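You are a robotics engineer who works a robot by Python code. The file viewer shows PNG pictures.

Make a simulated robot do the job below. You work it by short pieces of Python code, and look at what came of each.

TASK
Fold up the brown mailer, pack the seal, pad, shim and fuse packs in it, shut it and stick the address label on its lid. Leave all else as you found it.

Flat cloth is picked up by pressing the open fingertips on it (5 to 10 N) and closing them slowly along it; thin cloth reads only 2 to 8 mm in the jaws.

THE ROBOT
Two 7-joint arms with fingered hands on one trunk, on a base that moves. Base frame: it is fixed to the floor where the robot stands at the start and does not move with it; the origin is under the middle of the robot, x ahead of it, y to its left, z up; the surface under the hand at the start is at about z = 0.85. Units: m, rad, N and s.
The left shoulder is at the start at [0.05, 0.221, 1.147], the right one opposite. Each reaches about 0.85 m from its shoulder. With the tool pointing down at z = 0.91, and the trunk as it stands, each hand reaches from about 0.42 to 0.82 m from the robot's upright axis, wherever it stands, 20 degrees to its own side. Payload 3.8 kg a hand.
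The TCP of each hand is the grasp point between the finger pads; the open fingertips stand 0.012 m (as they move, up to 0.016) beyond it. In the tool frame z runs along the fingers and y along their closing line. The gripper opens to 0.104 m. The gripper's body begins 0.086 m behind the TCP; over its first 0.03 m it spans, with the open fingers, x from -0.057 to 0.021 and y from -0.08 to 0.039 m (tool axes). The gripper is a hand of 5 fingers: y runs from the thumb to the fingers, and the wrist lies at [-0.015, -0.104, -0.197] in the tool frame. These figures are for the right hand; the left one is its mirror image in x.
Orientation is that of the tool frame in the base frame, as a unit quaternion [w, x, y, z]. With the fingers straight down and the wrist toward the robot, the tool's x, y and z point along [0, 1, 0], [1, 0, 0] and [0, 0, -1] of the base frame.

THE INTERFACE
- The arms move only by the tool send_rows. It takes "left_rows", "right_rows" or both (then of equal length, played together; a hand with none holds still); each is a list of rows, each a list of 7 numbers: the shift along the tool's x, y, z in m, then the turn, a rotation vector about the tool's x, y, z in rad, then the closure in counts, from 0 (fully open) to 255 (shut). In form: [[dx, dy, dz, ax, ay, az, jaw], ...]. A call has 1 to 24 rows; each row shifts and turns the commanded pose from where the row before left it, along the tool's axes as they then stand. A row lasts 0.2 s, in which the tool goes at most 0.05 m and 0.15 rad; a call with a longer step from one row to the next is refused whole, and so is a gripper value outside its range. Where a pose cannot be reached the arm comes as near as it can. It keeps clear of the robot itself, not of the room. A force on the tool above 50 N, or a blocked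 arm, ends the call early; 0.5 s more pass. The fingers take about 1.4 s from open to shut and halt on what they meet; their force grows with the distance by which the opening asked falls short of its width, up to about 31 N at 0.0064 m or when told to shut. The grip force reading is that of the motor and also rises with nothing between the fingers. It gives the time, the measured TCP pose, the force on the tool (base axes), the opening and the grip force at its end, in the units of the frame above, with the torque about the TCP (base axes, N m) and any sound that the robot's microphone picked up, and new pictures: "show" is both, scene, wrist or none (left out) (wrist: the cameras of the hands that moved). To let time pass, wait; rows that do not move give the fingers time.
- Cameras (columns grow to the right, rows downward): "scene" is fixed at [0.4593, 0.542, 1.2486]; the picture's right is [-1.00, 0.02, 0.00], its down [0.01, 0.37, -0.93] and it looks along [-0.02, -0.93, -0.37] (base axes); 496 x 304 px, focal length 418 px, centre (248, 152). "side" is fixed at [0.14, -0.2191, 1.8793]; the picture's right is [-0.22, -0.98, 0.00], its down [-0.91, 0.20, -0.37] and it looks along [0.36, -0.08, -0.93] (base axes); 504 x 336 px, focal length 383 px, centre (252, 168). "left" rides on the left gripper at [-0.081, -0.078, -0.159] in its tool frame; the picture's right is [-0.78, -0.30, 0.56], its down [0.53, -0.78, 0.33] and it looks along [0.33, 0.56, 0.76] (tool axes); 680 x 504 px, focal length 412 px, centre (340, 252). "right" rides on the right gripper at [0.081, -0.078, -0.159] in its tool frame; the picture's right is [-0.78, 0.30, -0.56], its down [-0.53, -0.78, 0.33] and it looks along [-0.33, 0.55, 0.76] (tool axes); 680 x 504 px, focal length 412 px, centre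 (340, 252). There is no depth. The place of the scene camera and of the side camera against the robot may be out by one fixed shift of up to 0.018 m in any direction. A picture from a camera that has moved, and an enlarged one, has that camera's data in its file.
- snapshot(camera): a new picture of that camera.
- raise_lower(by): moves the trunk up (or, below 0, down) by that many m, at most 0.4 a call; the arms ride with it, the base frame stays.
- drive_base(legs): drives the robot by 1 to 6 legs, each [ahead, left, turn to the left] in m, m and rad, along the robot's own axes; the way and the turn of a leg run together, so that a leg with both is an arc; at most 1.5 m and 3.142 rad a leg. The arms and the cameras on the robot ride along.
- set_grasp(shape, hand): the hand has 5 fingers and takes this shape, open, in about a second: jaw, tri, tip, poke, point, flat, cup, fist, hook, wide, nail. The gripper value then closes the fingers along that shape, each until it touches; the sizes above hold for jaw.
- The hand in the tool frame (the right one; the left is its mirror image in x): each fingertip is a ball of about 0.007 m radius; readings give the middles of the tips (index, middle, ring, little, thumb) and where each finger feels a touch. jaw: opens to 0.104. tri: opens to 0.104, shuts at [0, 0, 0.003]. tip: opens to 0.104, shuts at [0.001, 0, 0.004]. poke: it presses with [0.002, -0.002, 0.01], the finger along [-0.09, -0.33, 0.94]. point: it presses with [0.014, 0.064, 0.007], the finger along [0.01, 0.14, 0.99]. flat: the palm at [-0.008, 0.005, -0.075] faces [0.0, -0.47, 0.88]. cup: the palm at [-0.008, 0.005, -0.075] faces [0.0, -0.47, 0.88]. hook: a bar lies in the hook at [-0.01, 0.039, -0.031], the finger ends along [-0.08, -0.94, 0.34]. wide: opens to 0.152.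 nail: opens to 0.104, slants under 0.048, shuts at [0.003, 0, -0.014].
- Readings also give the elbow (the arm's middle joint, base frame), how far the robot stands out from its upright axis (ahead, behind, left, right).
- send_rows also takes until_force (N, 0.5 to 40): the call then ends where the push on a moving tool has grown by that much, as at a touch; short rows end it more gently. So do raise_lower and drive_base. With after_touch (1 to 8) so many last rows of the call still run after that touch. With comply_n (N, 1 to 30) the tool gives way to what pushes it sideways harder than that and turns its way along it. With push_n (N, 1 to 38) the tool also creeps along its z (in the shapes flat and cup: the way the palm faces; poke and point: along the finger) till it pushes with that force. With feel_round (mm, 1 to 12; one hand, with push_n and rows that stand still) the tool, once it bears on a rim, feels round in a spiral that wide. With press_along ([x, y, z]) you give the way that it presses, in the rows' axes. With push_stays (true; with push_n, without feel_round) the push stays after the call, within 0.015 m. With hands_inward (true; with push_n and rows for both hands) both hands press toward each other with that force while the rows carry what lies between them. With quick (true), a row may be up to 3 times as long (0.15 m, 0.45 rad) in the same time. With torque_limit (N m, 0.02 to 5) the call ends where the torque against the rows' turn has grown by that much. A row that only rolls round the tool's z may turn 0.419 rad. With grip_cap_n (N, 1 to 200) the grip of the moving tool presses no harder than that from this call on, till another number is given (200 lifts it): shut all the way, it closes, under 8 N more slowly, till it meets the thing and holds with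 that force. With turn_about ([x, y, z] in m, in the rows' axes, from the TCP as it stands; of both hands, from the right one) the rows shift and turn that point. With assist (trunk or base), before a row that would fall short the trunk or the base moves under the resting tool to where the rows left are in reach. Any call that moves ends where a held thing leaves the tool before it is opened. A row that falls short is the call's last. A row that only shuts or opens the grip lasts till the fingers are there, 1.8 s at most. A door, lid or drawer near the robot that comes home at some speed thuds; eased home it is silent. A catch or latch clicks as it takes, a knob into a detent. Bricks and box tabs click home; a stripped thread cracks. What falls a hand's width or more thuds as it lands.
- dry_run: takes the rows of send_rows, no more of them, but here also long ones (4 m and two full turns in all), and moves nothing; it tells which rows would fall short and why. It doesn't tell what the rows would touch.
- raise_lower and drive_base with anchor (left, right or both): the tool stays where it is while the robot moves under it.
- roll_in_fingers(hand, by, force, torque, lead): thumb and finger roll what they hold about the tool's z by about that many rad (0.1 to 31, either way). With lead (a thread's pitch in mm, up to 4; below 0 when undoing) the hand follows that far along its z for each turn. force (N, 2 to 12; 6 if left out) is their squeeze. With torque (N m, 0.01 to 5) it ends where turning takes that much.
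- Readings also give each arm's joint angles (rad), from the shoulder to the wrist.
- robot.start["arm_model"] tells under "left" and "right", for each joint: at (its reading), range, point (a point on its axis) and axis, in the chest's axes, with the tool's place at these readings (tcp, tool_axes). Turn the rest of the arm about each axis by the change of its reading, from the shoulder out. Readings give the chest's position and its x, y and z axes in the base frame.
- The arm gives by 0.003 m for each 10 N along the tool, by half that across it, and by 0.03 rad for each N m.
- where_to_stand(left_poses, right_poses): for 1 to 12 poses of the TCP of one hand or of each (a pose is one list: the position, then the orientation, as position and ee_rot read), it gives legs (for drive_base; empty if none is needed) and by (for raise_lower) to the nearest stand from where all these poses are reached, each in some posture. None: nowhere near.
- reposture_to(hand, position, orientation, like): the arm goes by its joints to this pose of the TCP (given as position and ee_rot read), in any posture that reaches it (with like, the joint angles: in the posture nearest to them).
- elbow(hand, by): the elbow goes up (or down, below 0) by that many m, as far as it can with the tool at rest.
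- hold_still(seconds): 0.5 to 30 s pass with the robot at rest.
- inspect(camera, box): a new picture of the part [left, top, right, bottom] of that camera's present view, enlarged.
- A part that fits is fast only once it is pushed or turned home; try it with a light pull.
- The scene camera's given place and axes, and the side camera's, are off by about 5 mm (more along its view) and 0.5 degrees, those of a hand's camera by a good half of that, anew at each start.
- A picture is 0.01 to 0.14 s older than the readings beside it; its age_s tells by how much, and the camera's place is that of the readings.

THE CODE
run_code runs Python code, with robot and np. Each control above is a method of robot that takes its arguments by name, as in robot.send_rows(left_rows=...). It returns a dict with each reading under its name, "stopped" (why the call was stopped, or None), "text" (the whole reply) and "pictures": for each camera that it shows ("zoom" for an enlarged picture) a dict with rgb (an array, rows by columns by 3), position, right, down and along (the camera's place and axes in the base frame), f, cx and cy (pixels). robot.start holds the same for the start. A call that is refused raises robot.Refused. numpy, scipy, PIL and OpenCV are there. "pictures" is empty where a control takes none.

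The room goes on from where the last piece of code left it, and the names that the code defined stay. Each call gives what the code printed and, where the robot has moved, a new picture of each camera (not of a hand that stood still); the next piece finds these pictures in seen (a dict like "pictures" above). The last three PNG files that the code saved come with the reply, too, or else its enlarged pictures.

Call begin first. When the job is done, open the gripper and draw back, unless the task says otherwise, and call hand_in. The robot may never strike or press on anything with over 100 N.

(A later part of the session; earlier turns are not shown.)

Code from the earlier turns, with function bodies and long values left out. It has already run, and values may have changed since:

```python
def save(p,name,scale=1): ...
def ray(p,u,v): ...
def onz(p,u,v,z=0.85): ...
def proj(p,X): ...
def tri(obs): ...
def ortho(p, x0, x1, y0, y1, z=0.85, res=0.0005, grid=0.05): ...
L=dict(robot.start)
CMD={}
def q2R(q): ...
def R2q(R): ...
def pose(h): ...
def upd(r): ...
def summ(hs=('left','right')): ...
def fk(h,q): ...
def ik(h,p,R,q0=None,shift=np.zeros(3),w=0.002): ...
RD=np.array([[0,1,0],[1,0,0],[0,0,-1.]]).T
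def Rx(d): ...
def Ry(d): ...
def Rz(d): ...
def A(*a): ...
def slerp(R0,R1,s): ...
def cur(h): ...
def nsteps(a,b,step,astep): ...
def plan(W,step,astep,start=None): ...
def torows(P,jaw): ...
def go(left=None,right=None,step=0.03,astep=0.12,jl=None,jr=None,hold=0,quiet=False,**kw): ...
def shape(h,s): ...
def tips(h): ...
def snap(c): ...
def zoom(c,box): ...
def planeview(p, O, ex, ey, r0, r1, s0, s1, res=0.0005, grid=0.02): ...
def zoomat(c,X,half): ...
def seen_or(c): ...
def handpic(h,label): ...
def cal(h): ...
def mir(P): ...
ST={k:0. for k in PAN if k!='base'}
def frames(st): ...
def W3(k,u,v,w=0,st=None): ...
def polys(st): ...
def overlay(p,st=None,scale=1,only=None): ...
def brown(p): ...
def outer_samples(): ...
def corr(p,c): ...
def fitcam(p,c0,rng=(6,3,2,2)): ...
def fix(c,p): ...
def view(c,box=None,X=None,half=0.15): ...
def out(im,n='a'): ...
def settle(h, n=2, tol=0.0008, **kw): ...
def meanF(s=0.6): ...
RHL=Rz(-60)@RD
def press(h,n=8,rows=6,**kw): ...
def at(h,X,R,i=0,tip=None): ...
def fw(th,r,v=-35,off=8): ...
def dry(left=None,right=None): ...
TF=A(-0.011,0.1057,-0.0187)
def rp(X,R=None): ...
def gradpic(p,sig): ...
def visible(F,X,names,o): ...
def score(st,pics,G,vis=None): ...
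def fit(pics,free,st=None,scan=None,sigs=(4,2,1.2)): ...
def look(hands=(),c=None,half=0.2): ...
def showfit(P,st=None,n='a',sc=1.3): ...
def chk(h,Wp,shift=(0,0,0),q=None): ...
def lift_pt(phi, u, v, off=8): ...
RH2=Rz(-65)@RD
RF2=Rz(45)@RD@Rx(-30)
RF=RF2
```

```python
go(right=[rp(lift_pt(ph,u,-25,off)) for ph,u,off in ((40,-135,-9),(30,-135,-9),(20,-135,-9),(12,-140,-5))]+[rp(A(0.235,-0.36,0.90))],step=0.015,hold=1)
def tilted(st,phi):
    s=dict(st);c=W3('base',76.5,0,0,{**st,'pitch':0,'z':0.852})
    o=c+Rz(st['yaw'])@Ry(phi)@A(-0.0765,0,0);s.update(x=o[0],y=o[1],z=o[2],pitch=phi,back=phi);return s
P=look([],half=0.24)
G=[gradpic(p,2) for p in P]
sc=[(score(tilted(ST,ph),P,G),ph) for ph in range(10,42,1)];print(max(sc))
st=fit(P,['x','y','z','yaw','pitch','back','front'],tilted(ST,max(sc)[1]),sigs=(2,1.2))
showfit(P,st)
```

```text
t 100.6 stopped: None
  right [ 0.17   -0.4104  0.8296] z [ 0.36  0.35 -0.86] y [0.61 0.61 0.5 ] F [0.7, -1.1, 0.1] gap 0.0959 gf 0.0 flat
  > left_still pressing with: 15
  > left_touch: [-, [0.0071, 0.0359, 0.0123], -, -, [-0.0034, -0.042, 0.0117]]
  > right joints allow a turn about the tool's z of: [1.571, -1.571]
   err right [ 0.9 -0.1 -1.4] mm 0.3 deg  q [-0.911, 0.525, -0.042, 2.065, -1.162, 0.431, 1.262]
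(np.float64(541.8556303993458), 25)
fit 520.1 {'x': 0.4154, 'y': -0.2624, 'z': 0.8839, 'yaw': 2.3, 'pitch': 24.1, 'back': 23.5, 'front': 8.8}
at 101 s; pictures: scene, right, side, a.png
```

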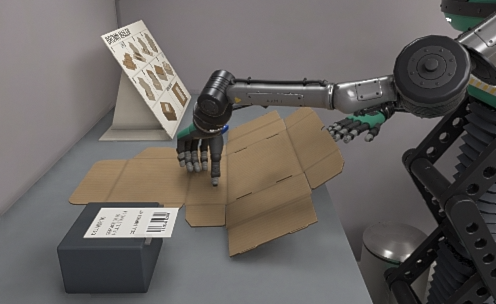

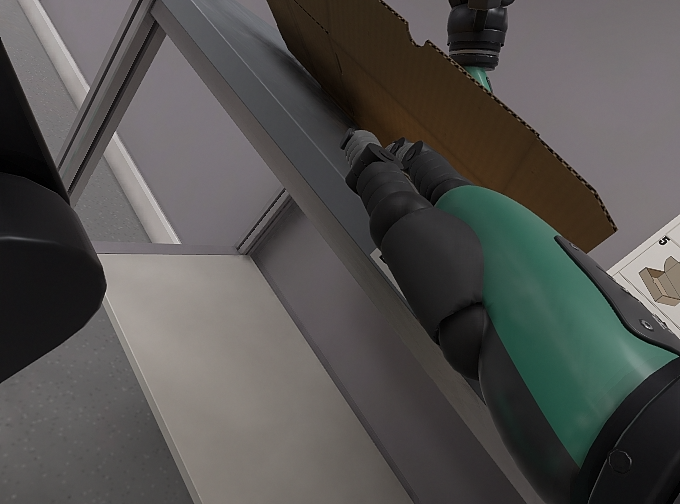

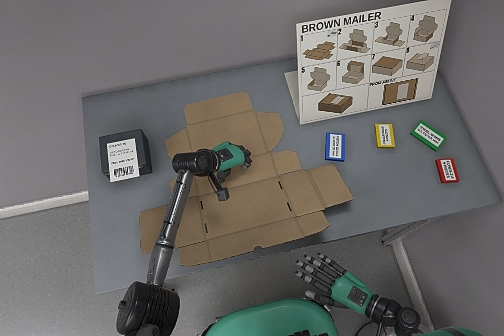

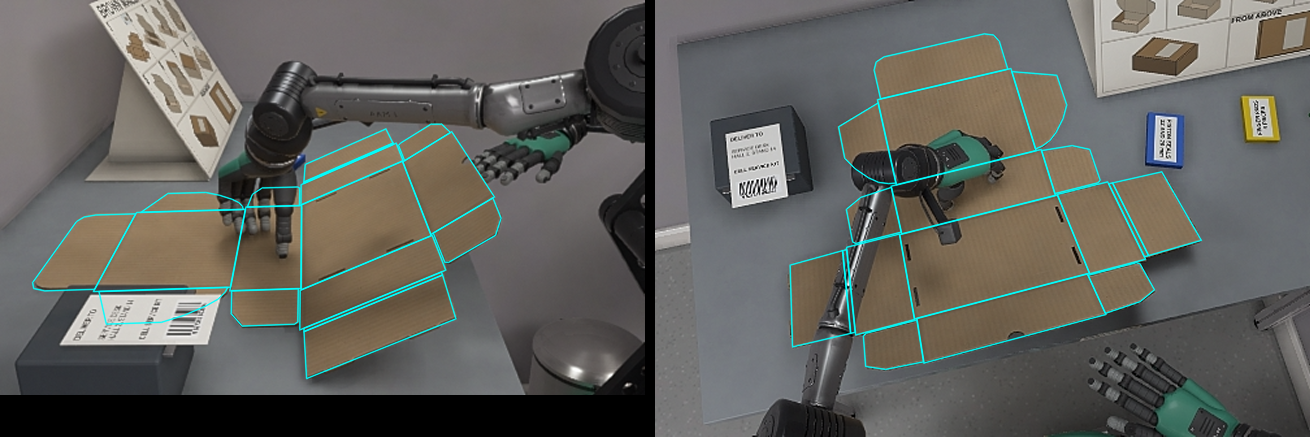

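```python
CMD.clear()
go(left=[(pose('left')[0]+A(0,0,0.03),RH2)],step=0.01,quiet=True)
go(left=[(A(0.50,-0.26,0.94),RH2),(A(0.418,-0.275,0.94),RH2)],jl=60,hold=1)
out(view('scene',X=A(0.45,-0.2,0.93),half=0.18)['rgb'],'a')
go(left=[(A(0.418,-0.275,0.905),RH2),(A(0.414,-0.275,0.868),RH2)],step=0.006,hold=1)
press('left',18,rows=8)
print(tips('left'))
ST.update(back=20,front=9.8)
P=look(['left'],half=0.22)
st=fit(P,['x','y','yaw','front','back','lid'],ST,scan={'back':8,'x':0.01,'yaw':3})
showfit(P[:2],st,'b')
```

```text
t 103.3 stopped: None
  left [ 0.418  -0.2709  0.9295] z [-0.01 -0.   -1.  ] y [ 0.42 -0.91  0.  ] F [0.7, -0.5, 0.1] gap 0.0821 gf 0.1 jaw
  > left joints allow a turn about the tool's z of: [1.745, -1.92]
   err left [  0.    4.1 -10.5] mm 0.5 deg  q [0.564, 0.318, -0.719, 1.606, 0.867, -1.227, -0.44]
t 106.5 stopped: None
  left [ 0.4151 -0.2725  0.864 ] z [ 0.   -0.01 -1.  ] y [ 0.42 -0.91  0.01] F [-1.1, 1.5, 13.0] gap 0.0804 gf 8.6 jaw
  > left_touch: [[-0.0099, 0.0471, 0.012], [0.0097, 0.0461, 0.0119], -, -, [-0.0026, -0.0498, 0.011]]
  > left joints allow a turn about the tool's z of: [1.396, -1.745]
   err left [ 1.1  2.5 -4. ] mm 0.5 deg  q [0.504, 0.293, -0.75, 1.468, 0.853, -1.077, -0.543]
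t 108.2 stopped: None
  left [ 0.4165 -0.2719  0.8642] z [ 0. -0. -1.] y [ 0.42 -0.91  0.  ] F [0.0, -1.9, 17.6] gap 0.0761 gf 0.2 jaw
  > left_mean force: [0.14, -0.41, 16.42]
  > left_still pressing with: 18
  > left_touch: [-, [0.0083, 0.0434, 0.011], -, -, [-0.0035, -0.0507, 0.0109]]
  > right_mean force: [0.07, -0.04, 0.14]
  > left joints allow a turn about the tool's z of: [1.222, -1.745]
[[ 0.4299 -0.3162  0.8602]
 [ 0.4452 -0.3075  0.8617]
 [ 0.462  -0.3038  0.8645]
 [ 0.4755 -0.2978  0.8781]
 [ 0.3978 -0.231   0.8614]]
fit 611.1 {'x': 0.4069, 'y': -0.2631, 'yaw': 2.5, 'front': 9.1, 'back': 24.3, 'lid': -2.1}
at 108 s; pictures: scene, left, side, a.png, b.png
```

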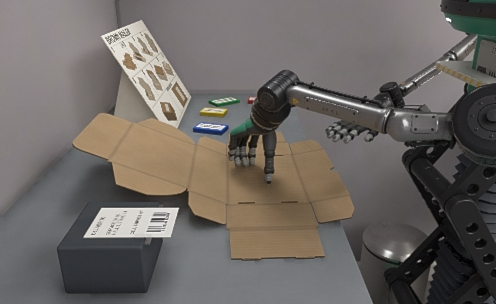

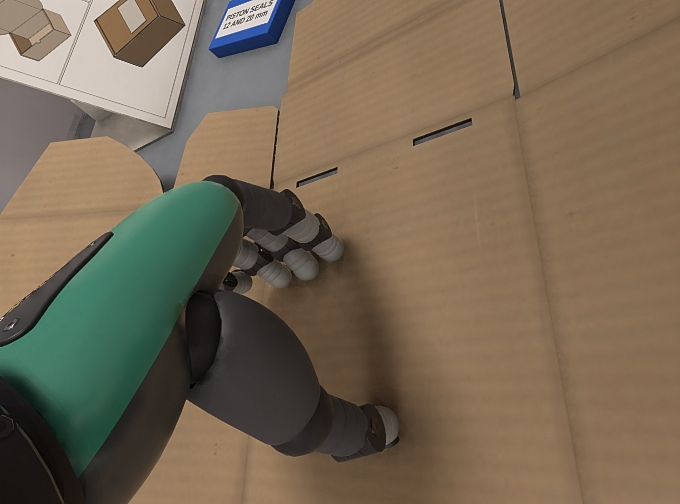

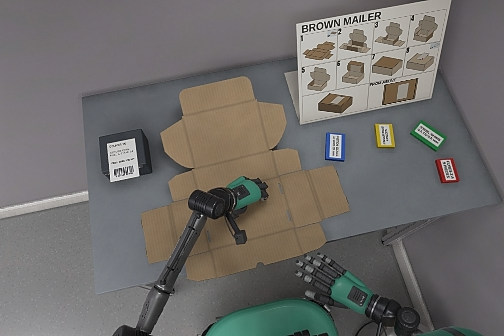

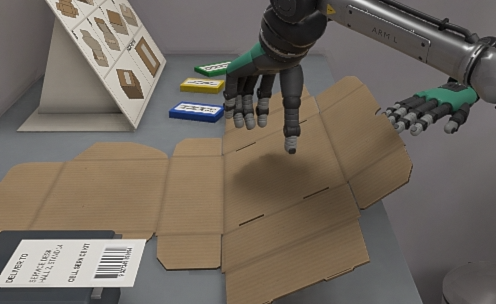

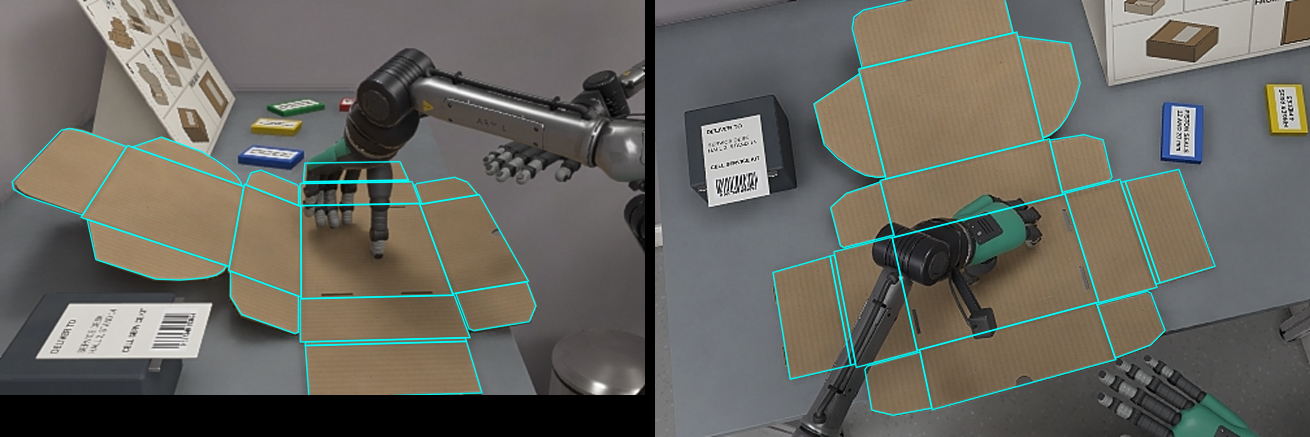

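```python
ST.update(st)
TR=A(-0.0324,0.0967,-0.0244)
def rr(X,R=None): return at('right',X,RF if R is None else R,tip=TR)
RF=Rz(40)@RD@Rx(-30)
CMD.pop('right',None)
go(right=[rr(A(0.232,-0.33,0.865)),rr(A(0.238,-0.315,0.843)),rr(A(0.266,-0.305,0.843))],step=0.015,hold=1)
print(tips('right')[1:4])
go(right=[rr(fw(t,r,-35,10)) for t,r in ((10,66),(20,65),(30,64),(45,63),(60,62),(75,62),(90,62))],step=0.006,hold=3)
print(tips('right')[1:4])
P=look(['left'],half=0.22)
st=fit(P,['x','y','yaw','front','back'],{**ST,'front':85},scan={'front':12,'x':0.01,'yaw':3})
showfit(P[:2],st,'b')
```

```text
t 110.7 stopped: None
  right [ 0.1914 -0.3277  0.7743] z [ 0.38  0.32 -0.87] y [0.66 0.56 0.5 ] F [-0.3, -0.4, 0.5] gap 0.0959 gf 0.0 flat
  > left_still pressing with: 18
  > left_touch: [-, [0.0088, 0.0439, 0.0117], -, -, [-0.0036, -0.0512, 0.0113]]
  > right joints allow a turn about the tool's z of: [0.175, -1.047]
   err right [ 1.  -1.5  0.8] mm 0.3 deg  q [-0.707, 0.314, -0.283, 1.859, -1.293, 0.286, 1.206]
[[ 0.2614 -0.2835  0.8431]
 [ 0.268  -0.3055  0.8435]
 [ 0.2632 -0.3396  0.8425]]
t 115.3 stopped: None
  right [ 0.2447 -0.3229  0.8468] z [ 0.39  0.32 -0.86] y [0.66 0.56 0.51] F [-2.4, -0.5, 0.8] gap 0.0959 gf 0.2 flat
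  > left_mean force: [0.84, -1.27, 17.21]
  > left_still pressing with: 18
  > left_touch: [-, [0.009, 0.0452, 0.0121], -, -, [-0.003, -0.0513, 0.0107]]
  > right_mean force: [-2.82, -0.07, -0.71]
  > right_touch: [-, -, [-0.0378, 0.108, -0.0287], -, -]
  > right joints allow a turn about the tool's z of: [1.222, -4.887]
   err right [-1.6  0.   2.3] mm 0.6 deg  q [-0.298, 0.857, -0.757, 2.07, -0.955, -0.227, 1.365]
[[ 0.3138 -0.2786  0.9164]
 [ 0.3211 -0.3009  0.9229]
 [ 0.3155 -0.3347  0.9161]]
fit 619.5 {'x': 0.4062, 'y': -0.2623, 'yaw': 2.3, 'front': 90.6, 'back': 24.3}
at 115 s; pictures: scene, right, side, b.png
```

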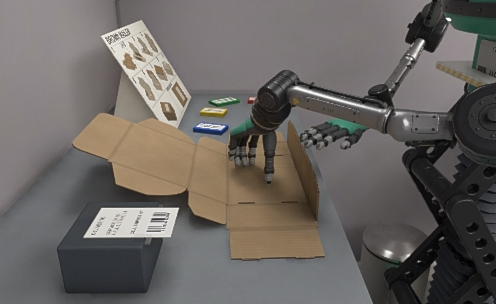

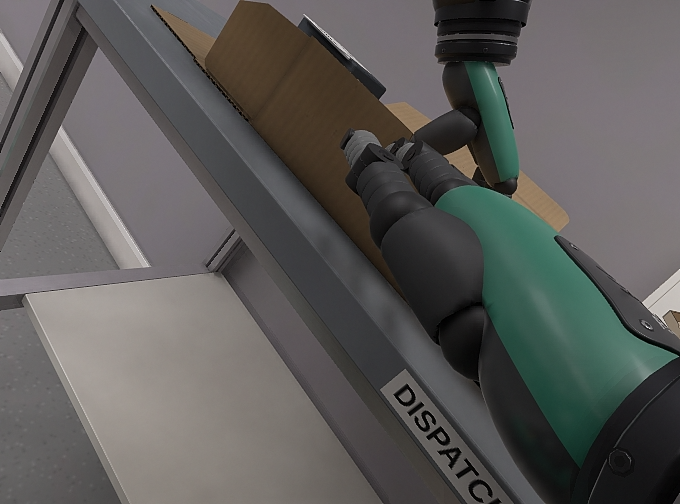

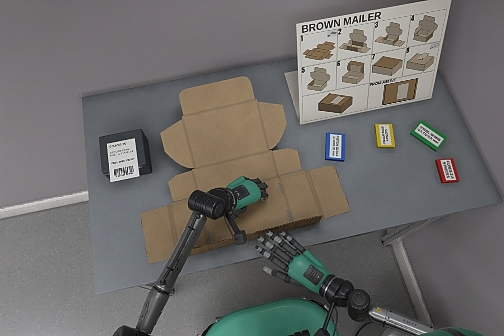

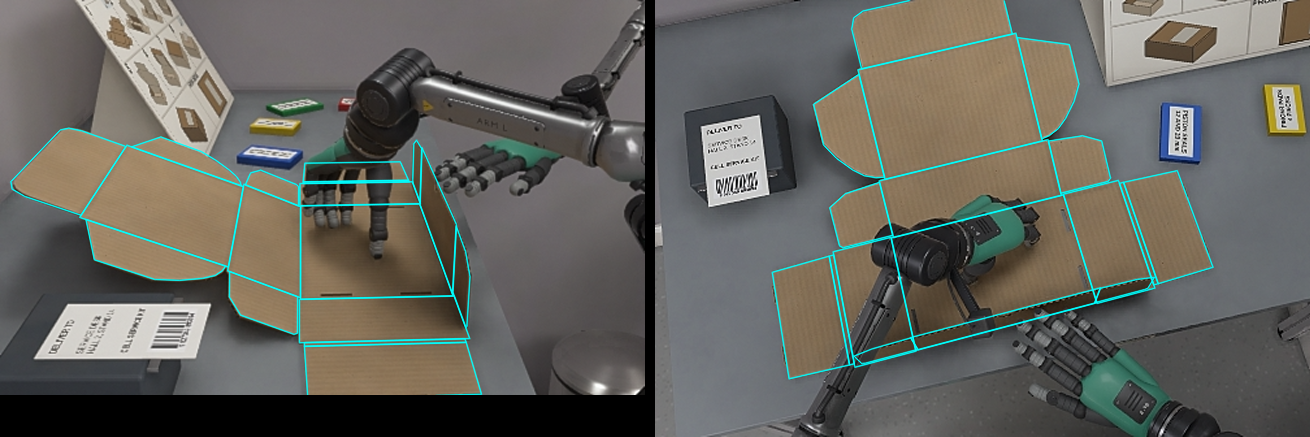

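```python
ST.update(st)
go(right=[rr(fw(t,r,-35,10)) for t,r in ((98,58),(105,56),(112,56))],step=0.005,hold=3)
print(tips('right')[1:4])
P=look([],half=0.22)
st=fit(P,['x','y','yaw','front'],{**ST,'front':110},scan={'front':10},sigs=(2,1.2))
go(right=[rr(fw(t,r,-35,10)) for t,r in ((100,58),(85,60),(60,64))],step=0.008,hold=3)
P=look(['left'],half=0.22)
st=fit(P,['x','y','yaw','front'],{**st,'front':85},scan={'front':12},sigs=(2,1.2))
showfit(P[:2],st,'b')
```

```text
t 117.6 stopped: None
  right [ 0.2663 -0.3211  0.8425] z [ 0.39  0.32 -0.86] y [0.66 0.56 0.51] F [-2.2, -0.1, 2.4] gap 0.0959 gf 0.1 flat
  > left_mean force: [0.55, -1.28, 17.43]
  > left_still pressing with: 18
  > left_touch: [-, [0.0092, 0.0439, 0.0119], -, -, [-0.0037, -0.0508, 0.0104]]
  > right_mean force: [-2.54, -0.28, 2.08]
  > right_touch: [-, -, [-0.0374, 0.1036, -0.0222], -, -]
  > right joints allow a turn about the tool's z of: [1.222, -4.887]
   err right [-0.9 -0.1  4.3] mm 0.7 deg  q [-0.211, 0.836, -0.791, 2.014, -0.895, -0.211, 1.34]
[[ 0.3352 -0.2767  0.9123]
 [ 0.3404 -0.2995  0.913 ]
 [ 0.3371 -0.3328  0.9118]]
fit 541.6 {'x': 0.405, 'y': -0.2614, 'yaw': 2.1, 'front': 108.6}
t 119.9 stopped: None
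  right [ 0.2143 -0.3238  0.8359] z [ 0.38  0.32 -0.87] y [0.66 0.56 0.5 ] F [-0.3, -1.0, -0.3] gap 0.0959 gf 0.1 flat
  > left_mean force: [-0.1, -1.13, 17.51]
  > left_still pressing with: 18
  > left_touch: [-, [0.0094, 0.0444, 0.0122], -, -, [-0.0032, -0.0512, 0.0106]]
  > right_mean force: [-0.15, -0.25, 0.39]
  > right joints allow a turn about the tool's z of: [0.873, -2.269]
   err right [-0.6 -0.7  3. ] mm 0.2 deg  q [-0.468, 0.796, -0.656, 2.072, -1.145, -0.171, 1.447]
fit 596.0 {'x': 0.4072, 'y': -0.2623, 'yaw': 2.3, 'front': 70.3}
at 120 s; pictures: scene, right, side, b.png
```

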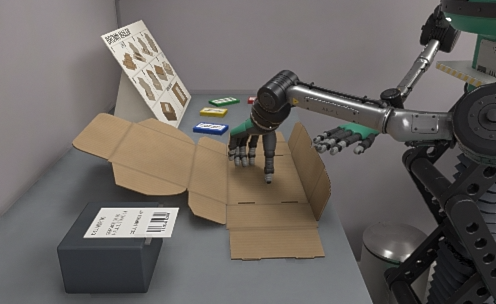

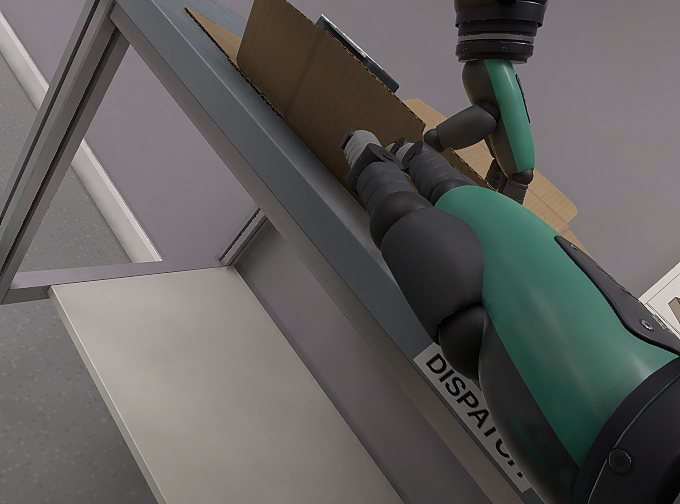

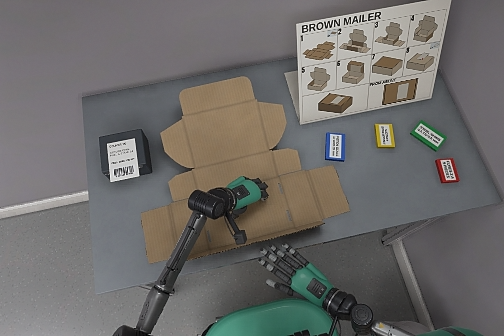

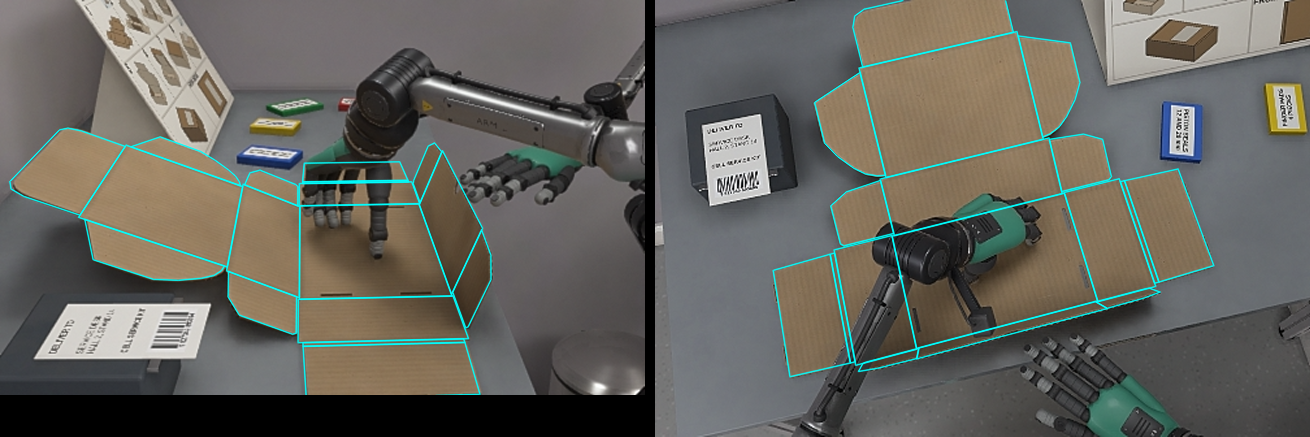

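```python
ST.update(st)
go(right=[rr(fw(t,r,-35,9)) for t,r in ((75,60),(90,60),(105,60),(115,60),(124,60),(132,60))],step=0.006,hold=3)
print(tips('right')[1:4]);print(meanF(2))
P=look([],half=0.22)
st=fit(P,['x','y','yaw','front'],{**ST,'front':128},scan={'front':10},sigs=(2,1.2))
showfit(P[:2],st,'a')
go(right=[rr(fw(t,r,-35,10)) for t,r in ((115,60),(100,60),(85,60),(65,64))],step=0.008,hold=3,quiet=True)
P=look(['left'],half=0.22)
st=fit(P,['x','y','yaw','front'],{**st,'front':85},scan={'front':12},sigs=(2,1.2))
showfit(P[:2],st,'b')
```

```text
t 124.2 stopped: None
  right [ 0.2897 -0.3218  0.8364] z [ 0.4   0.33 -0.86] y [0.65 0.56 0.51] F [-2.1, 0.0, 4.4] gap 0.0959 gf 0.0 flat
  > left_mean force: [0.77, -0.88, 17.05]
  > left_still pressing with: 18
  > left_touch: [-, [0.0093, 0.0447, 0.0116], -, -, [-0.0023, -0.0517, 0.011]]
  > right_mean force: [-2.21, -0.3, 3.89]
  > right_touch: [-, -, [-0.0354, 0.0992, -0.0187], -, -]
  > right joints allow a turn about the tool's z of: [1.396, -4.887]
   err right [-0.3 -1.7  3.3] mm 1.1 deg  q [-0.122, 0.813, -0.824, 1.946, -0.846, -0.192, 1.328]
[[ 0.3581 -0.2776  0.9068]
 [ 0.365  -0.3009  0.906 ]
 [ 0.36   -0.3337  0.9061]]
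(array([ 0.3, -2.6, 16.3]), array([-2. ,  0.6,  3.6]))
fit 513.6 {'x': 0.4055, 'y': -0.2616, 'yaw': 2.1, 'front': 128.7}
fit 626.9 {'x': 0.4061, 'y': -0.2623, 'yaw': 2.3, 'front': 94.5}
at 129 s; pictures: scene, right, side, a.png, b.png
```

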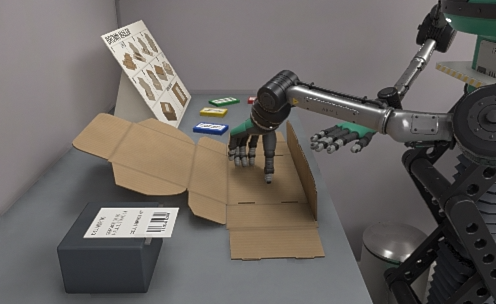

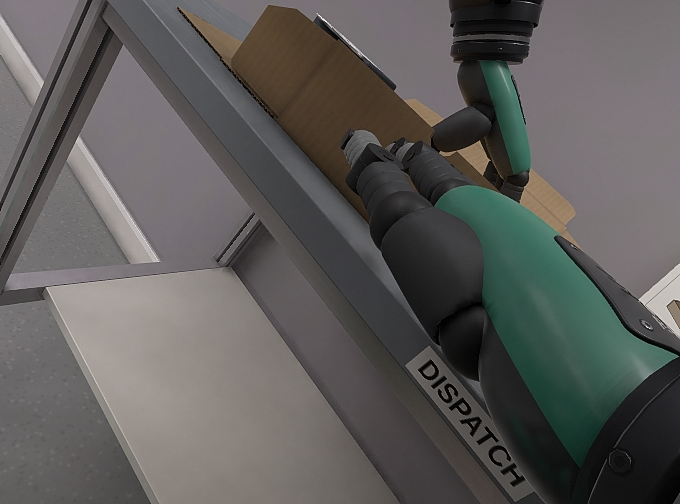

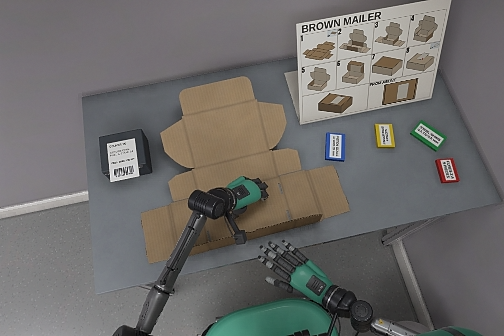

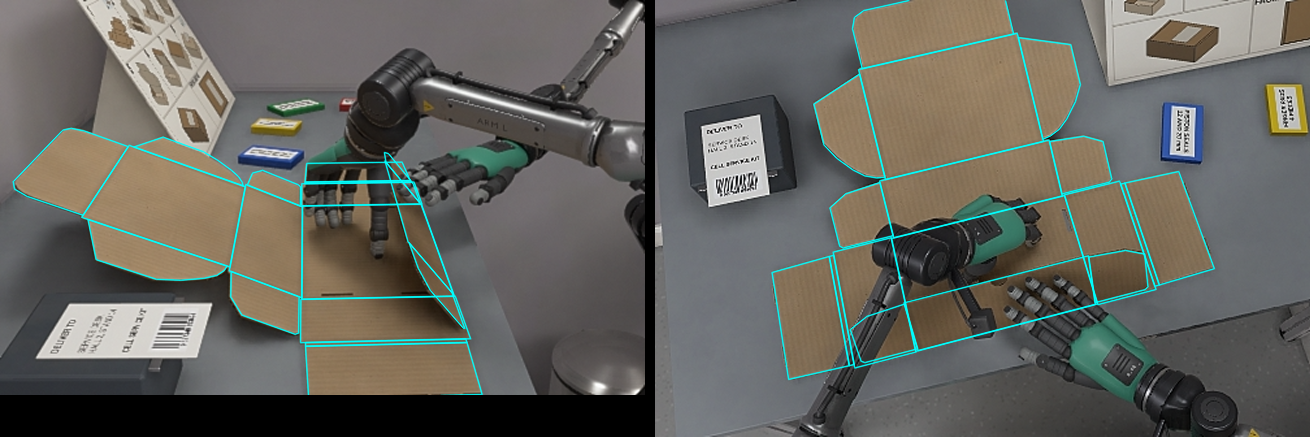

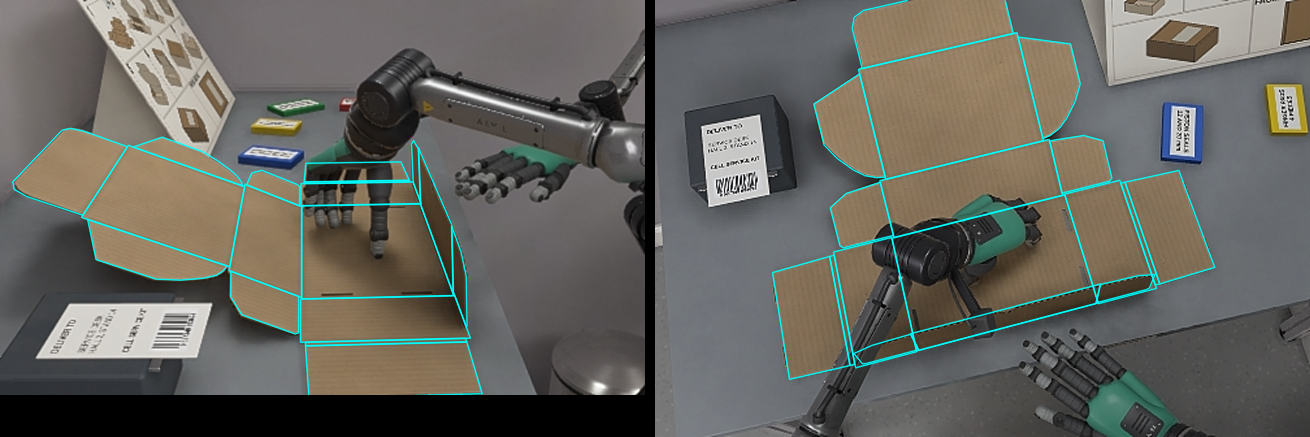

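```python
ST.update(st)
go(right=[rr(A(0.25,-0.36,0.93)),rr(A(0.30,-0.50,0.99))],quiet=True)
CMD.pop('left',None)
p,R=pose('left')
press('left',7,rows=5)
p,R=pose('left')
go(left=(p+A(-0.042,0.025,0),R),step=0.004,push_n=7,hold=2)
P=look(['left'],half=0.22)
st=fit(P,['x','y','yaw','front','back'],{**ST,'x':ST['x']-0.04,'y':ST['y']+0.024},scan={'x':0.02,'y':0.02,'yaw':6})
showfit(P[:2],st,'b')
```

```text
t 132.3 stopped: None
  left [ 0.4158 -0.2711  0.8637] z [ 0.   -0.01 -1.  ] y [ 0.42 -0.91  0.01] F [1.5, -0.6, 7.0] gap 0.0784 gf 0.2 jaw
  > left_mean force: [0.23, -0.74, 10.04]
  > left_still pressing with: 7
  > left_touch: [-, [0.0093, 0.0467, 0.0123], -, -, [-0.0028, -0.0513, 0.0118]]
  > right_mean force: [0.04, 0.16, 0.12]
  > left joints allow a turn about the tool's z of: [1.396, -1.745]
t 135.5 stopped: None
  left [ 0.3739 -0.2481  0.8645] z [-0.   -0.01 -1.  ] y [ 0.42 -0.91  0.01] F [1.9, -0.6, 5.5] gap 0.0782 gf 0.4 jaw
  > left_mean force: [2.0, -0.98, 7.28]
  > left_touch: [-, [0.0093, 0.0475, 0.0103], -, -, [-0.0012, -0.0508, 0.0109]]
  > right_mean force: [-0.41, 0.05, -0.13]
  > left joints allow a turn about the tool's z of: [2.618, -1.745]
   err left [ 0.1 -2.   0.8] mm 0.2 deg  q [0.384, 0.419, -0.731, 1.677, 0.843, -1.087, -0.489]
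fit 605.3 {'x': 0.4034, 'y': -0.2604, 'yaw': 2.1, 'front': 94.3, 'back': 23.6}
at 136 s; pictures: scene, right, left, side, b.png
```

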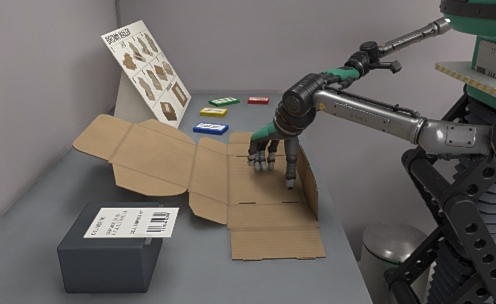

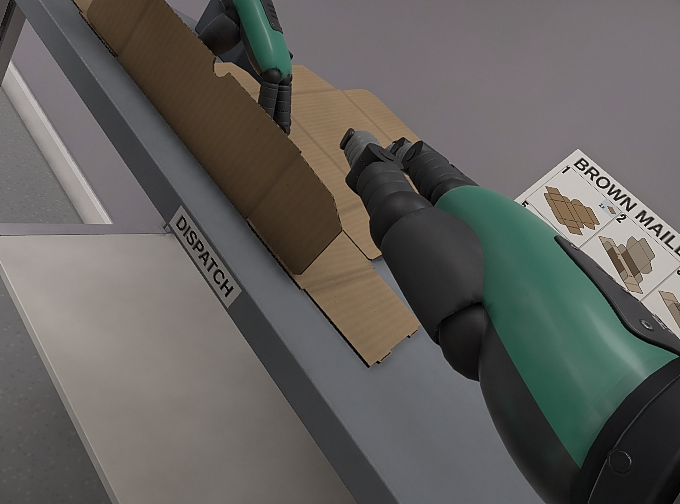

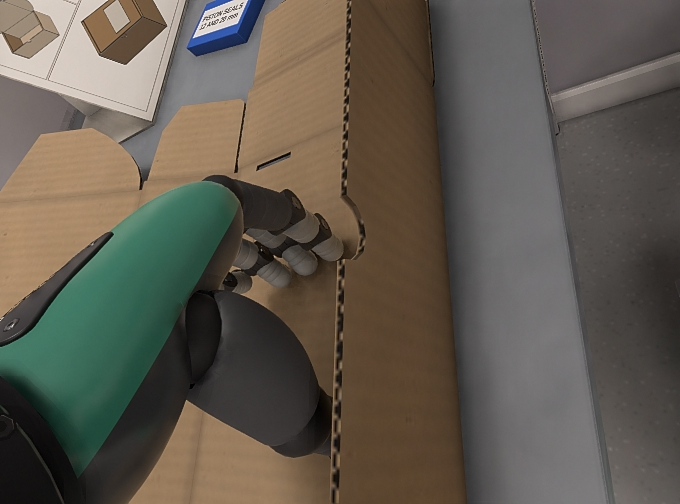

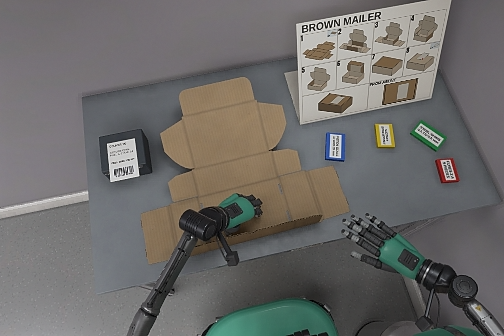

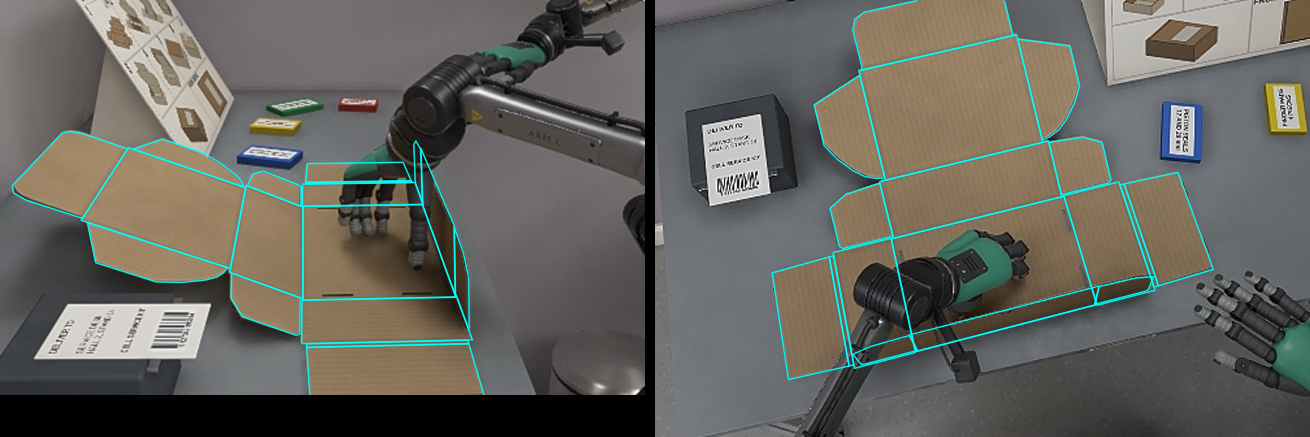

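```python
ST.update(st)
def free(h,d=(0,0,0.02),step=0.01):
    p,R=pose(h);CMD.pop(h,None);go(**{h:(p+np.array(d),R)},step=step,quiet=True,hold=1);CMD.pop(h,None)
free('left',(0.015,0,0.03))
go(left=(A(0.385,-0.25,0.98),RH2),quiet=True)
shape('left','tri')
RB=Rz(ST['yaw'])@RD
G0=W3('front',-76.5-52,0);print(G0)
go(left=(G0+A(0,0,0.07),RB),jl=140,hold=1)
go(left=(G0,RB),step=0.015,hold=1,quiet=True);print(settle('left'),tips('left'))
go(left=cur('left'),jl=255,hold=2,grip_cap_n=8)
print(tips('left'))
```

```text
left tri [[-0.0088, 0.0576, 0.003], [0.0092, 0.058, 0.0044], [0.0242, -0.0076, -0.0515], [0.0361, -0.01, -0.0573], [-0.0003, -0.0584, 0.0021]] 0.0953 None
[ 0.3308 -0.263   0.9039]
t 141.3 stopped: None
  left [ 0.3306 -0.2623  0.9741] z [ 0. -0. -1.] y [1.   0.04 0.  ] F [0.2, 0.3, 0.3] gap 0.0461 gf 0.1 tri
  > left joints allow a turn about the tool's z of: [4.363, -0.698]
   err left [-0.2  0.7  0.2] mm 0.3 deg  q [0.272, 0.19, -0.836, 2.115, -0.187, -1.724, 0.846]
[ 0.0006 -0.0002  0.0004] [[ 0.3601 -0.2701  0.8994]
 [ 0.3606 -0.253   0.8994]
 [ 0.3222 -0.238   0.9579]
 [ 0.3202 -0.2273  0.9651]
 [ 0.2988 -0.2643  0.9006]]
t 146.2 stopped: None
  left [ 0.3302 -0.2627  0.9038] z [ 0. -0. -1.] y [1.   0.04 0.  ] F [-0.6, -0.4, 0.8] gap 0.002 gf 8.3 tri
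  > left_mean force: [-0.2, 0.04, 0.01]
  > left_touch: [[-0.0084, -0.0042, 0.0031], [0.0087, -0.0042, 0.0028], -, -, [0.0004, -0.008, 0.0029]]
  > right_mean force: [-0.12, -0.08, -0.05]
  > left joints allow a turn about the tool's z of: [4.189, -1.047]
   err left [-0.6  0.3 -0.1] mm 0.2 deg  q [0.188, 0.234, -0.866, 1.99, -0.232, -1.522, 0.915]
[[ 0.3327 -0.2703  0.9007]
 [ 0.3316 -0.2534  0.9004]
 [ 0.3222 -0.2382  0.9657]
 [ 0.3221 -0.2272  0.9715]
 [ 0.3182 -0.2629  0.902 ]]
at 146 s; pictures: scene, left, side
```

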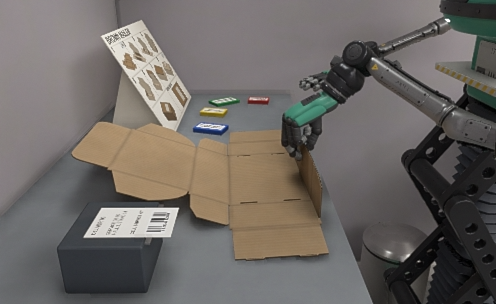

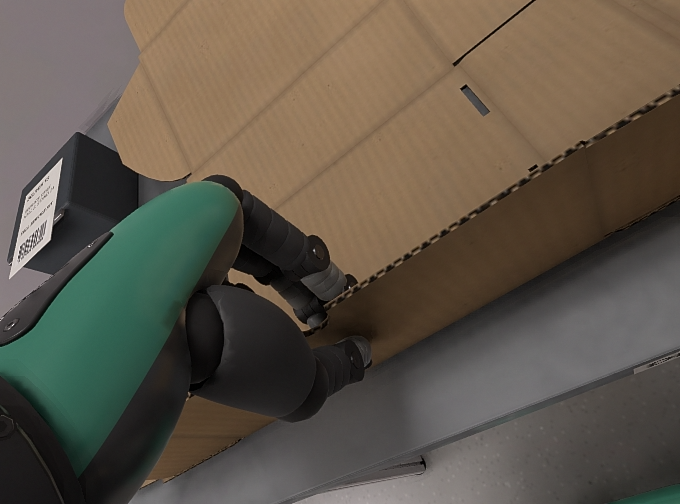

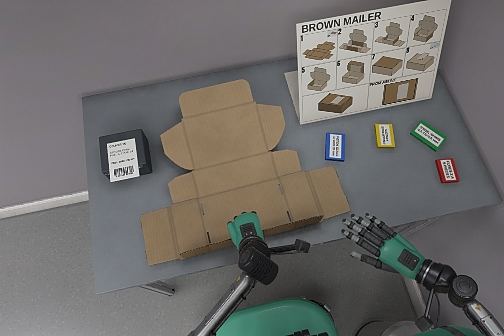

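```python
go(left=(G0+A(-0.034,0.027,0.001),Rz(0)@RD),step=0.005,hold=2)
go(left=cur('left'),jl=150,hold=1,quiet=True)
go(left=(cur('left')[0]+A(0,0,0.08),RD),step=0.015,quiet=True)
go(left=(A(0.36,-0.23,1.0),Rz(-40)@RD),quiet=True)
P=look(['left'],half=0.22)
st=fit(P,['x','y','yaw','front','back','lid'],{**ST,'x':ST['x']-0.04,'y':ST['y']+0.024,'yaw':0},scan={'x':0.02,'y':0.02,'yaw':6})
showfit(P[:2],st,'b')
```

```text
t 148.6 stopped: None
  left [ 0.2962 -0.2358  0.9054] z [ 0. -0. -1.] y [1. 0. 0.] F [0.9, 0.5, 0.6] gap 0.0011 gf 7.6 tri
  > left_mean force: [0.28, -0.09, -0.26]
  > left_touch: [[-0.0087, -0.0041, 0.003], [0.0094, -0.0035, 0.0034], -, -, [0.0, -0.0072, 0.0024]]
  > right_mean force: [-0.06, 0.21, 0.16]
  > left joints allow a turn about the tool's z of: [4.363, -1.047]
   err left [-0.6  0.2  0.5] mm 0.2 deg  q [0.087, 0.356, -0.857, 2.145, -0.225, -1.508, 0.904]
fit 528.2 {'x': 0.3625, 'y': -0.2405, 'yaw': -2.3, 'front': 101.5, 'back': 0.7, 'lid': -1.5}
at 154 s; pictures: scene, left, side, b.png
```

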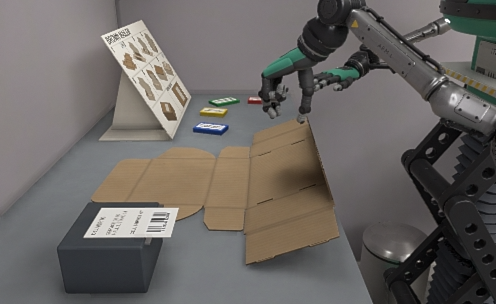

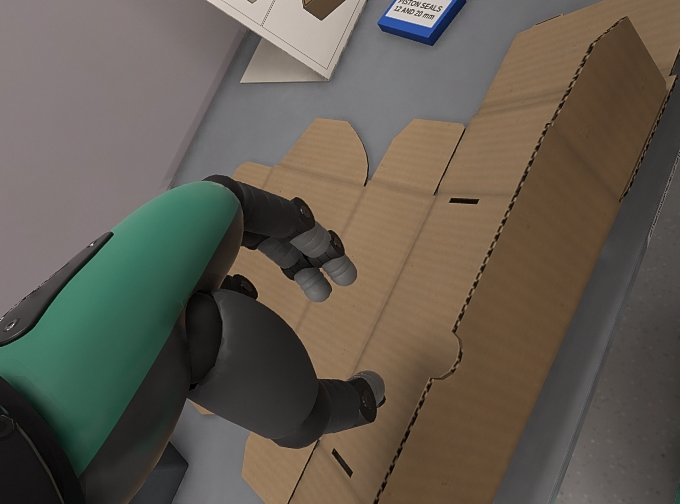

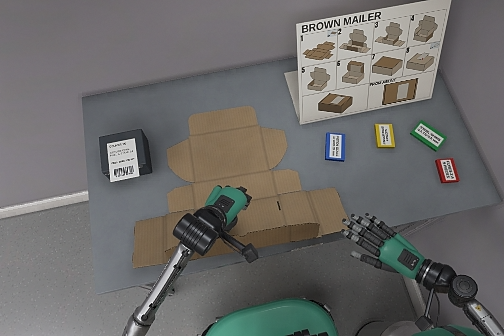

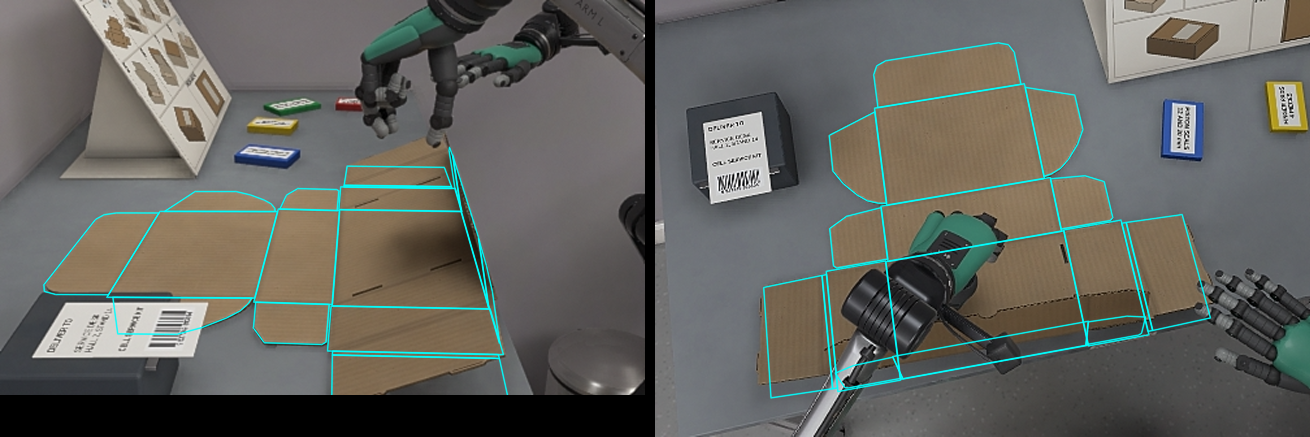

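```python
ST.update(x=0.3625,y=-0.2405,yaw=-2.3,front=94.3,back=23.6,lid=-2)
go(left=(A(0.39,-0.25,1.03),RH2),quiet=True)
shape('left','jaw')
go(left=(A(0.395,-0.255,1.02),RH2),jl=60,hold=1,quiet=True)
go(left=[(A(0.39,-0.258,0.92),RH2)],step=0.015,quiet=True)
go(left=[(A(0.378,-0.26,0.89),RH2),(A(0.368,-0.26,0.868),RH2)],step=0.006,hold=1,quiet=True)
press('left',18,rows=8)
print(tips('left'))
P=look(['left'],half=0.22)
st=fit(P,['x','y','yaw','front','back','lid'],ST,scan={'x':0.01,'y':0.01,'yaw':3})
showfit(P[:2],st,'b');ST.update(st)
TI=A(0.0121,0.0968,-0.0253)
def lidstate(th,load=1.):
    return {**ST,'back':th,'lid':-2+load*19,'dustR':load*12}
def lidpose(th,load,yaw,u=232,v=-145,pitch=-30):
    X=W3('dustR',u,v,-10,lidstate(th,load));return at('right',X,Rz(yaw)@RD@Rx(pitch),tip=TI)
for sh in ((0,0,0),(0.02,0,-0.08)):
    print(sh);chk('right',[lidpose(23,0,75),lidpose(50,.8,80),lidpose(80,1,88),lidpose(122,1,88)],sh)
print(W3('dustR',232,-145,-10,lidstate(23,0)))
```

```text
left jaw [[-0.0064, 0.057, 0.0025], [0.0113, 0.0578, 0.0038], [0.0268, 0.0519, 0.0024], [0.0428, 0.0497, -0.0153], [0.0002, -0.0579, 0.0021]] 0.0972 None
t 163.4 stopped: None
  left [ 0.3697 -0.261   0.865 ] z [ 0.01 -0.01 -1.  ] y [ 0.42 -0.91  0.01] F [-2.0, 1.4, 18.0] gap 0.0775 gf 0.0 jaw
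  > left_mean force: [-1.21, 0.71, 14.55]
  > left_still pressing with: 18
  > left_touch: [-, [0.0081, 0.0458, 0.0116], -, -, [-0.0028, -0.0544, 0.0099]]
  > right_mean force: [0.28, 0.23, 0.06]
  > left joints allow a turn about the tool's z of: [2.618, -1.571]
[[ 0.3834 -0.3063  0.8613]
 [ 0.399  -0.2987  0.8614]
 [ 0.4147 -0.2926  0.8665]
 [ 0.4283 -0.2862  0.8809]
 [ 0.3502 -0.2176  0.8615]]
fit 621.6 {'x': 0.3603, 'y': -0.2403, 'yaw': -2.4, 'front': 87.9, 'back': 22.5, 'lid': -1.2}
(0, 0, 0)
   right [ 0.94  0.29 -0.52  0.2  -1.26  1.24  1.13] e 0.046 0.110 elb [ 0.21 -0.55  1.15] wr [ 0.48 -0.63  0.98]
   right [ 1.03  0.33 -0.55  0.19 -1.28  1.48  1.19] e 0.001 0.004 elb [ 0.22 -0.56  1.17] wr [ 0.5  -0.65  1.03]
   right [ 0.64  0.61 -0.51  0.99 -1.19  1.47  1.48] e 0.000 0.000 elb [ 0.13 -0.64  1.12] wr [ 0.45 -0.65  1.05]
   right [ 0.21  0.79 -0.4   1.44 -1.12  1.3   1.48] e 0.000 0.000 elb [ 0.03 -0.68  1.1 ] wr [ 0.35 -0.65  1.02]
(0.02, 0, -0.08)
   right [ 1.03  0.31 -0.41  0.2  -1.4   1.39  1.24] e 0.010 0.025 elb [ 0.24 -0.56  1.1 ] wr [ 0.52 -0.65  0.96]
   right [ 0.73  0.54 -0.37  0.97 -1.33  1.45  1.64] e 0.000 0.000 elb [ 0.17 -0.63  1.05] wr [ 0.5  -0.65  1.03]
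   right [ 0.54  0.67 -0.31  1.32 -1.25  1.51  1.74] e 0.000 0.000 elb [ 0.13 -0.66  1.03] wr [ 0.45 -0.65  1.05]
   right [ 0.06  0.79 -0.11  1.73 -1.21  1.39  1.73] e 0.000 0.000 elb [ 0.02 -0.69  1.01] wr [ 0.35 -0.65  1.02]
[ 0.5783 -0.3945  0.9009]
at 163 s; pictures: scene, left, side, b.png
```

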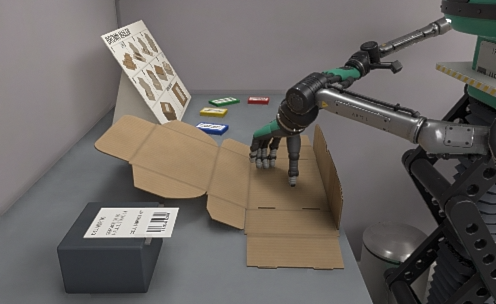

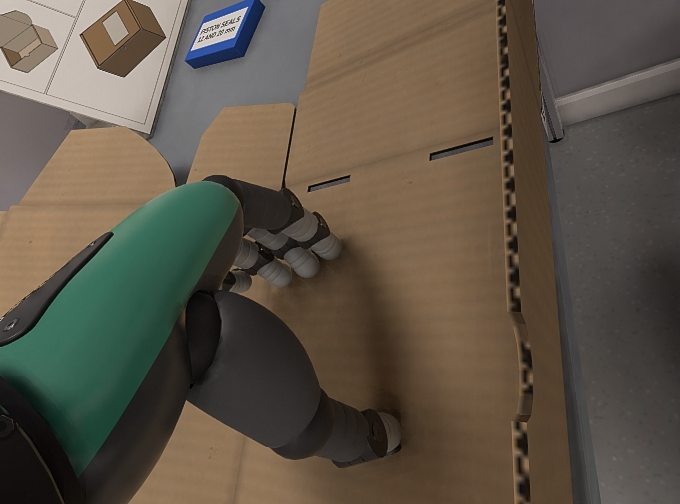

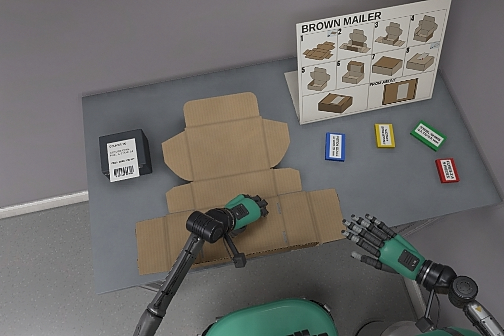

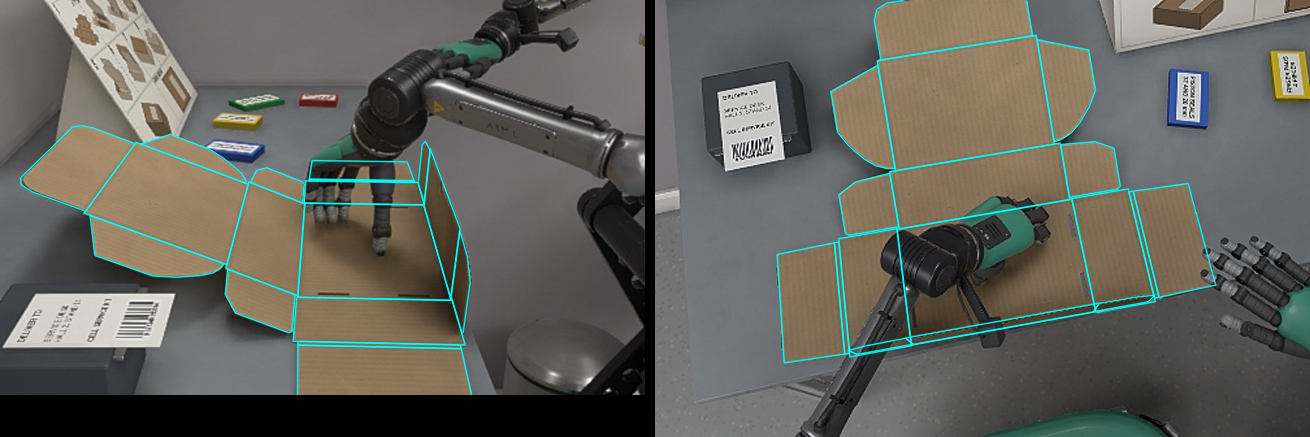

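```python
r=upd(robot.raise_lower(by=-0.08,anchor='both'));CMD.clear();summ();print(L['chest position'],L['chest axes'])
R55=Rz(57)@RD@Rx(-30)
def ri(X,R): return at('right',X,R,tip=TI)
Wp=[ri(A(0.45,-0.50,0.97),Rz(50)@RD@Rx(-28)),ri(A(0.54,-0.47,0.92),R55),ri(A(0.548,-0.46,0.888),R55),ri(A(0.592,-0.392,0.884),R55)]
chk('right',Wp);dry(right=Wp+[lidpose(50,.8,80),lidpose(80,1,88)])
```

```text
t 165.3 stopped: None
  left [ 0.3696 -0.2605  0.8652] z [ 0.01 -0.01 -1.  ] y [ 0.42 -0.91  0.01] F [-1.6, 3.0, 16.2] gap 0.0796 gf 0.0 jaw
  right [ 0.2223 -0.5239  0.9201] z [ 0.38  0.32 -0.87] y [0.66 0.56 0.5 ] F [-0.5, 0.0, 0.3] gap 0.0959 gf 0.0 flat
  > left_still pressing with: 18
  > left_touch: [-, [0.0074, 0.0474, 0.0123], -, -, [-0.0038, -0.0526, 0.0105]]
[-0.0602, -0.2639, 1.2227] [[0.9976, 0.003, -0.0691], [-0.003, 1.0, -0.0003], [0.0691, 0.0005, 0.9976]]
   right [-0.12  0.89  0.13  1.76 -1.27  0.91  1.98] e 0.000 0.000 elb [-0.02 -0.71  1.04] wr [ 0.3  -0.72  1.03]
   right [ 0.46  0.61 -0.16  1.15 -1.36  1.13  1.72] e 0.000 0.000 elb [ 0.1  -0.65  1.01] wr [ 0.42 -0.7   0.97]
   right [ 0.5   0.55 -0.19  1.02 -1.37  1.12  1.62] e 0.000 0.000 elb [ 0.11 -0.63  1.  ] wr [ 0.43 -0.69  0.94]
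   right [ 0.66  0.4  -0.28  0.87 -1.45  1.04  1.62] e 0.000 0.000 elb [ 0.15 -0.59  1.01] wr [ 0.47 -0.63  0.93]
every row is in reach
at 165 s; pictures: scene, side
```

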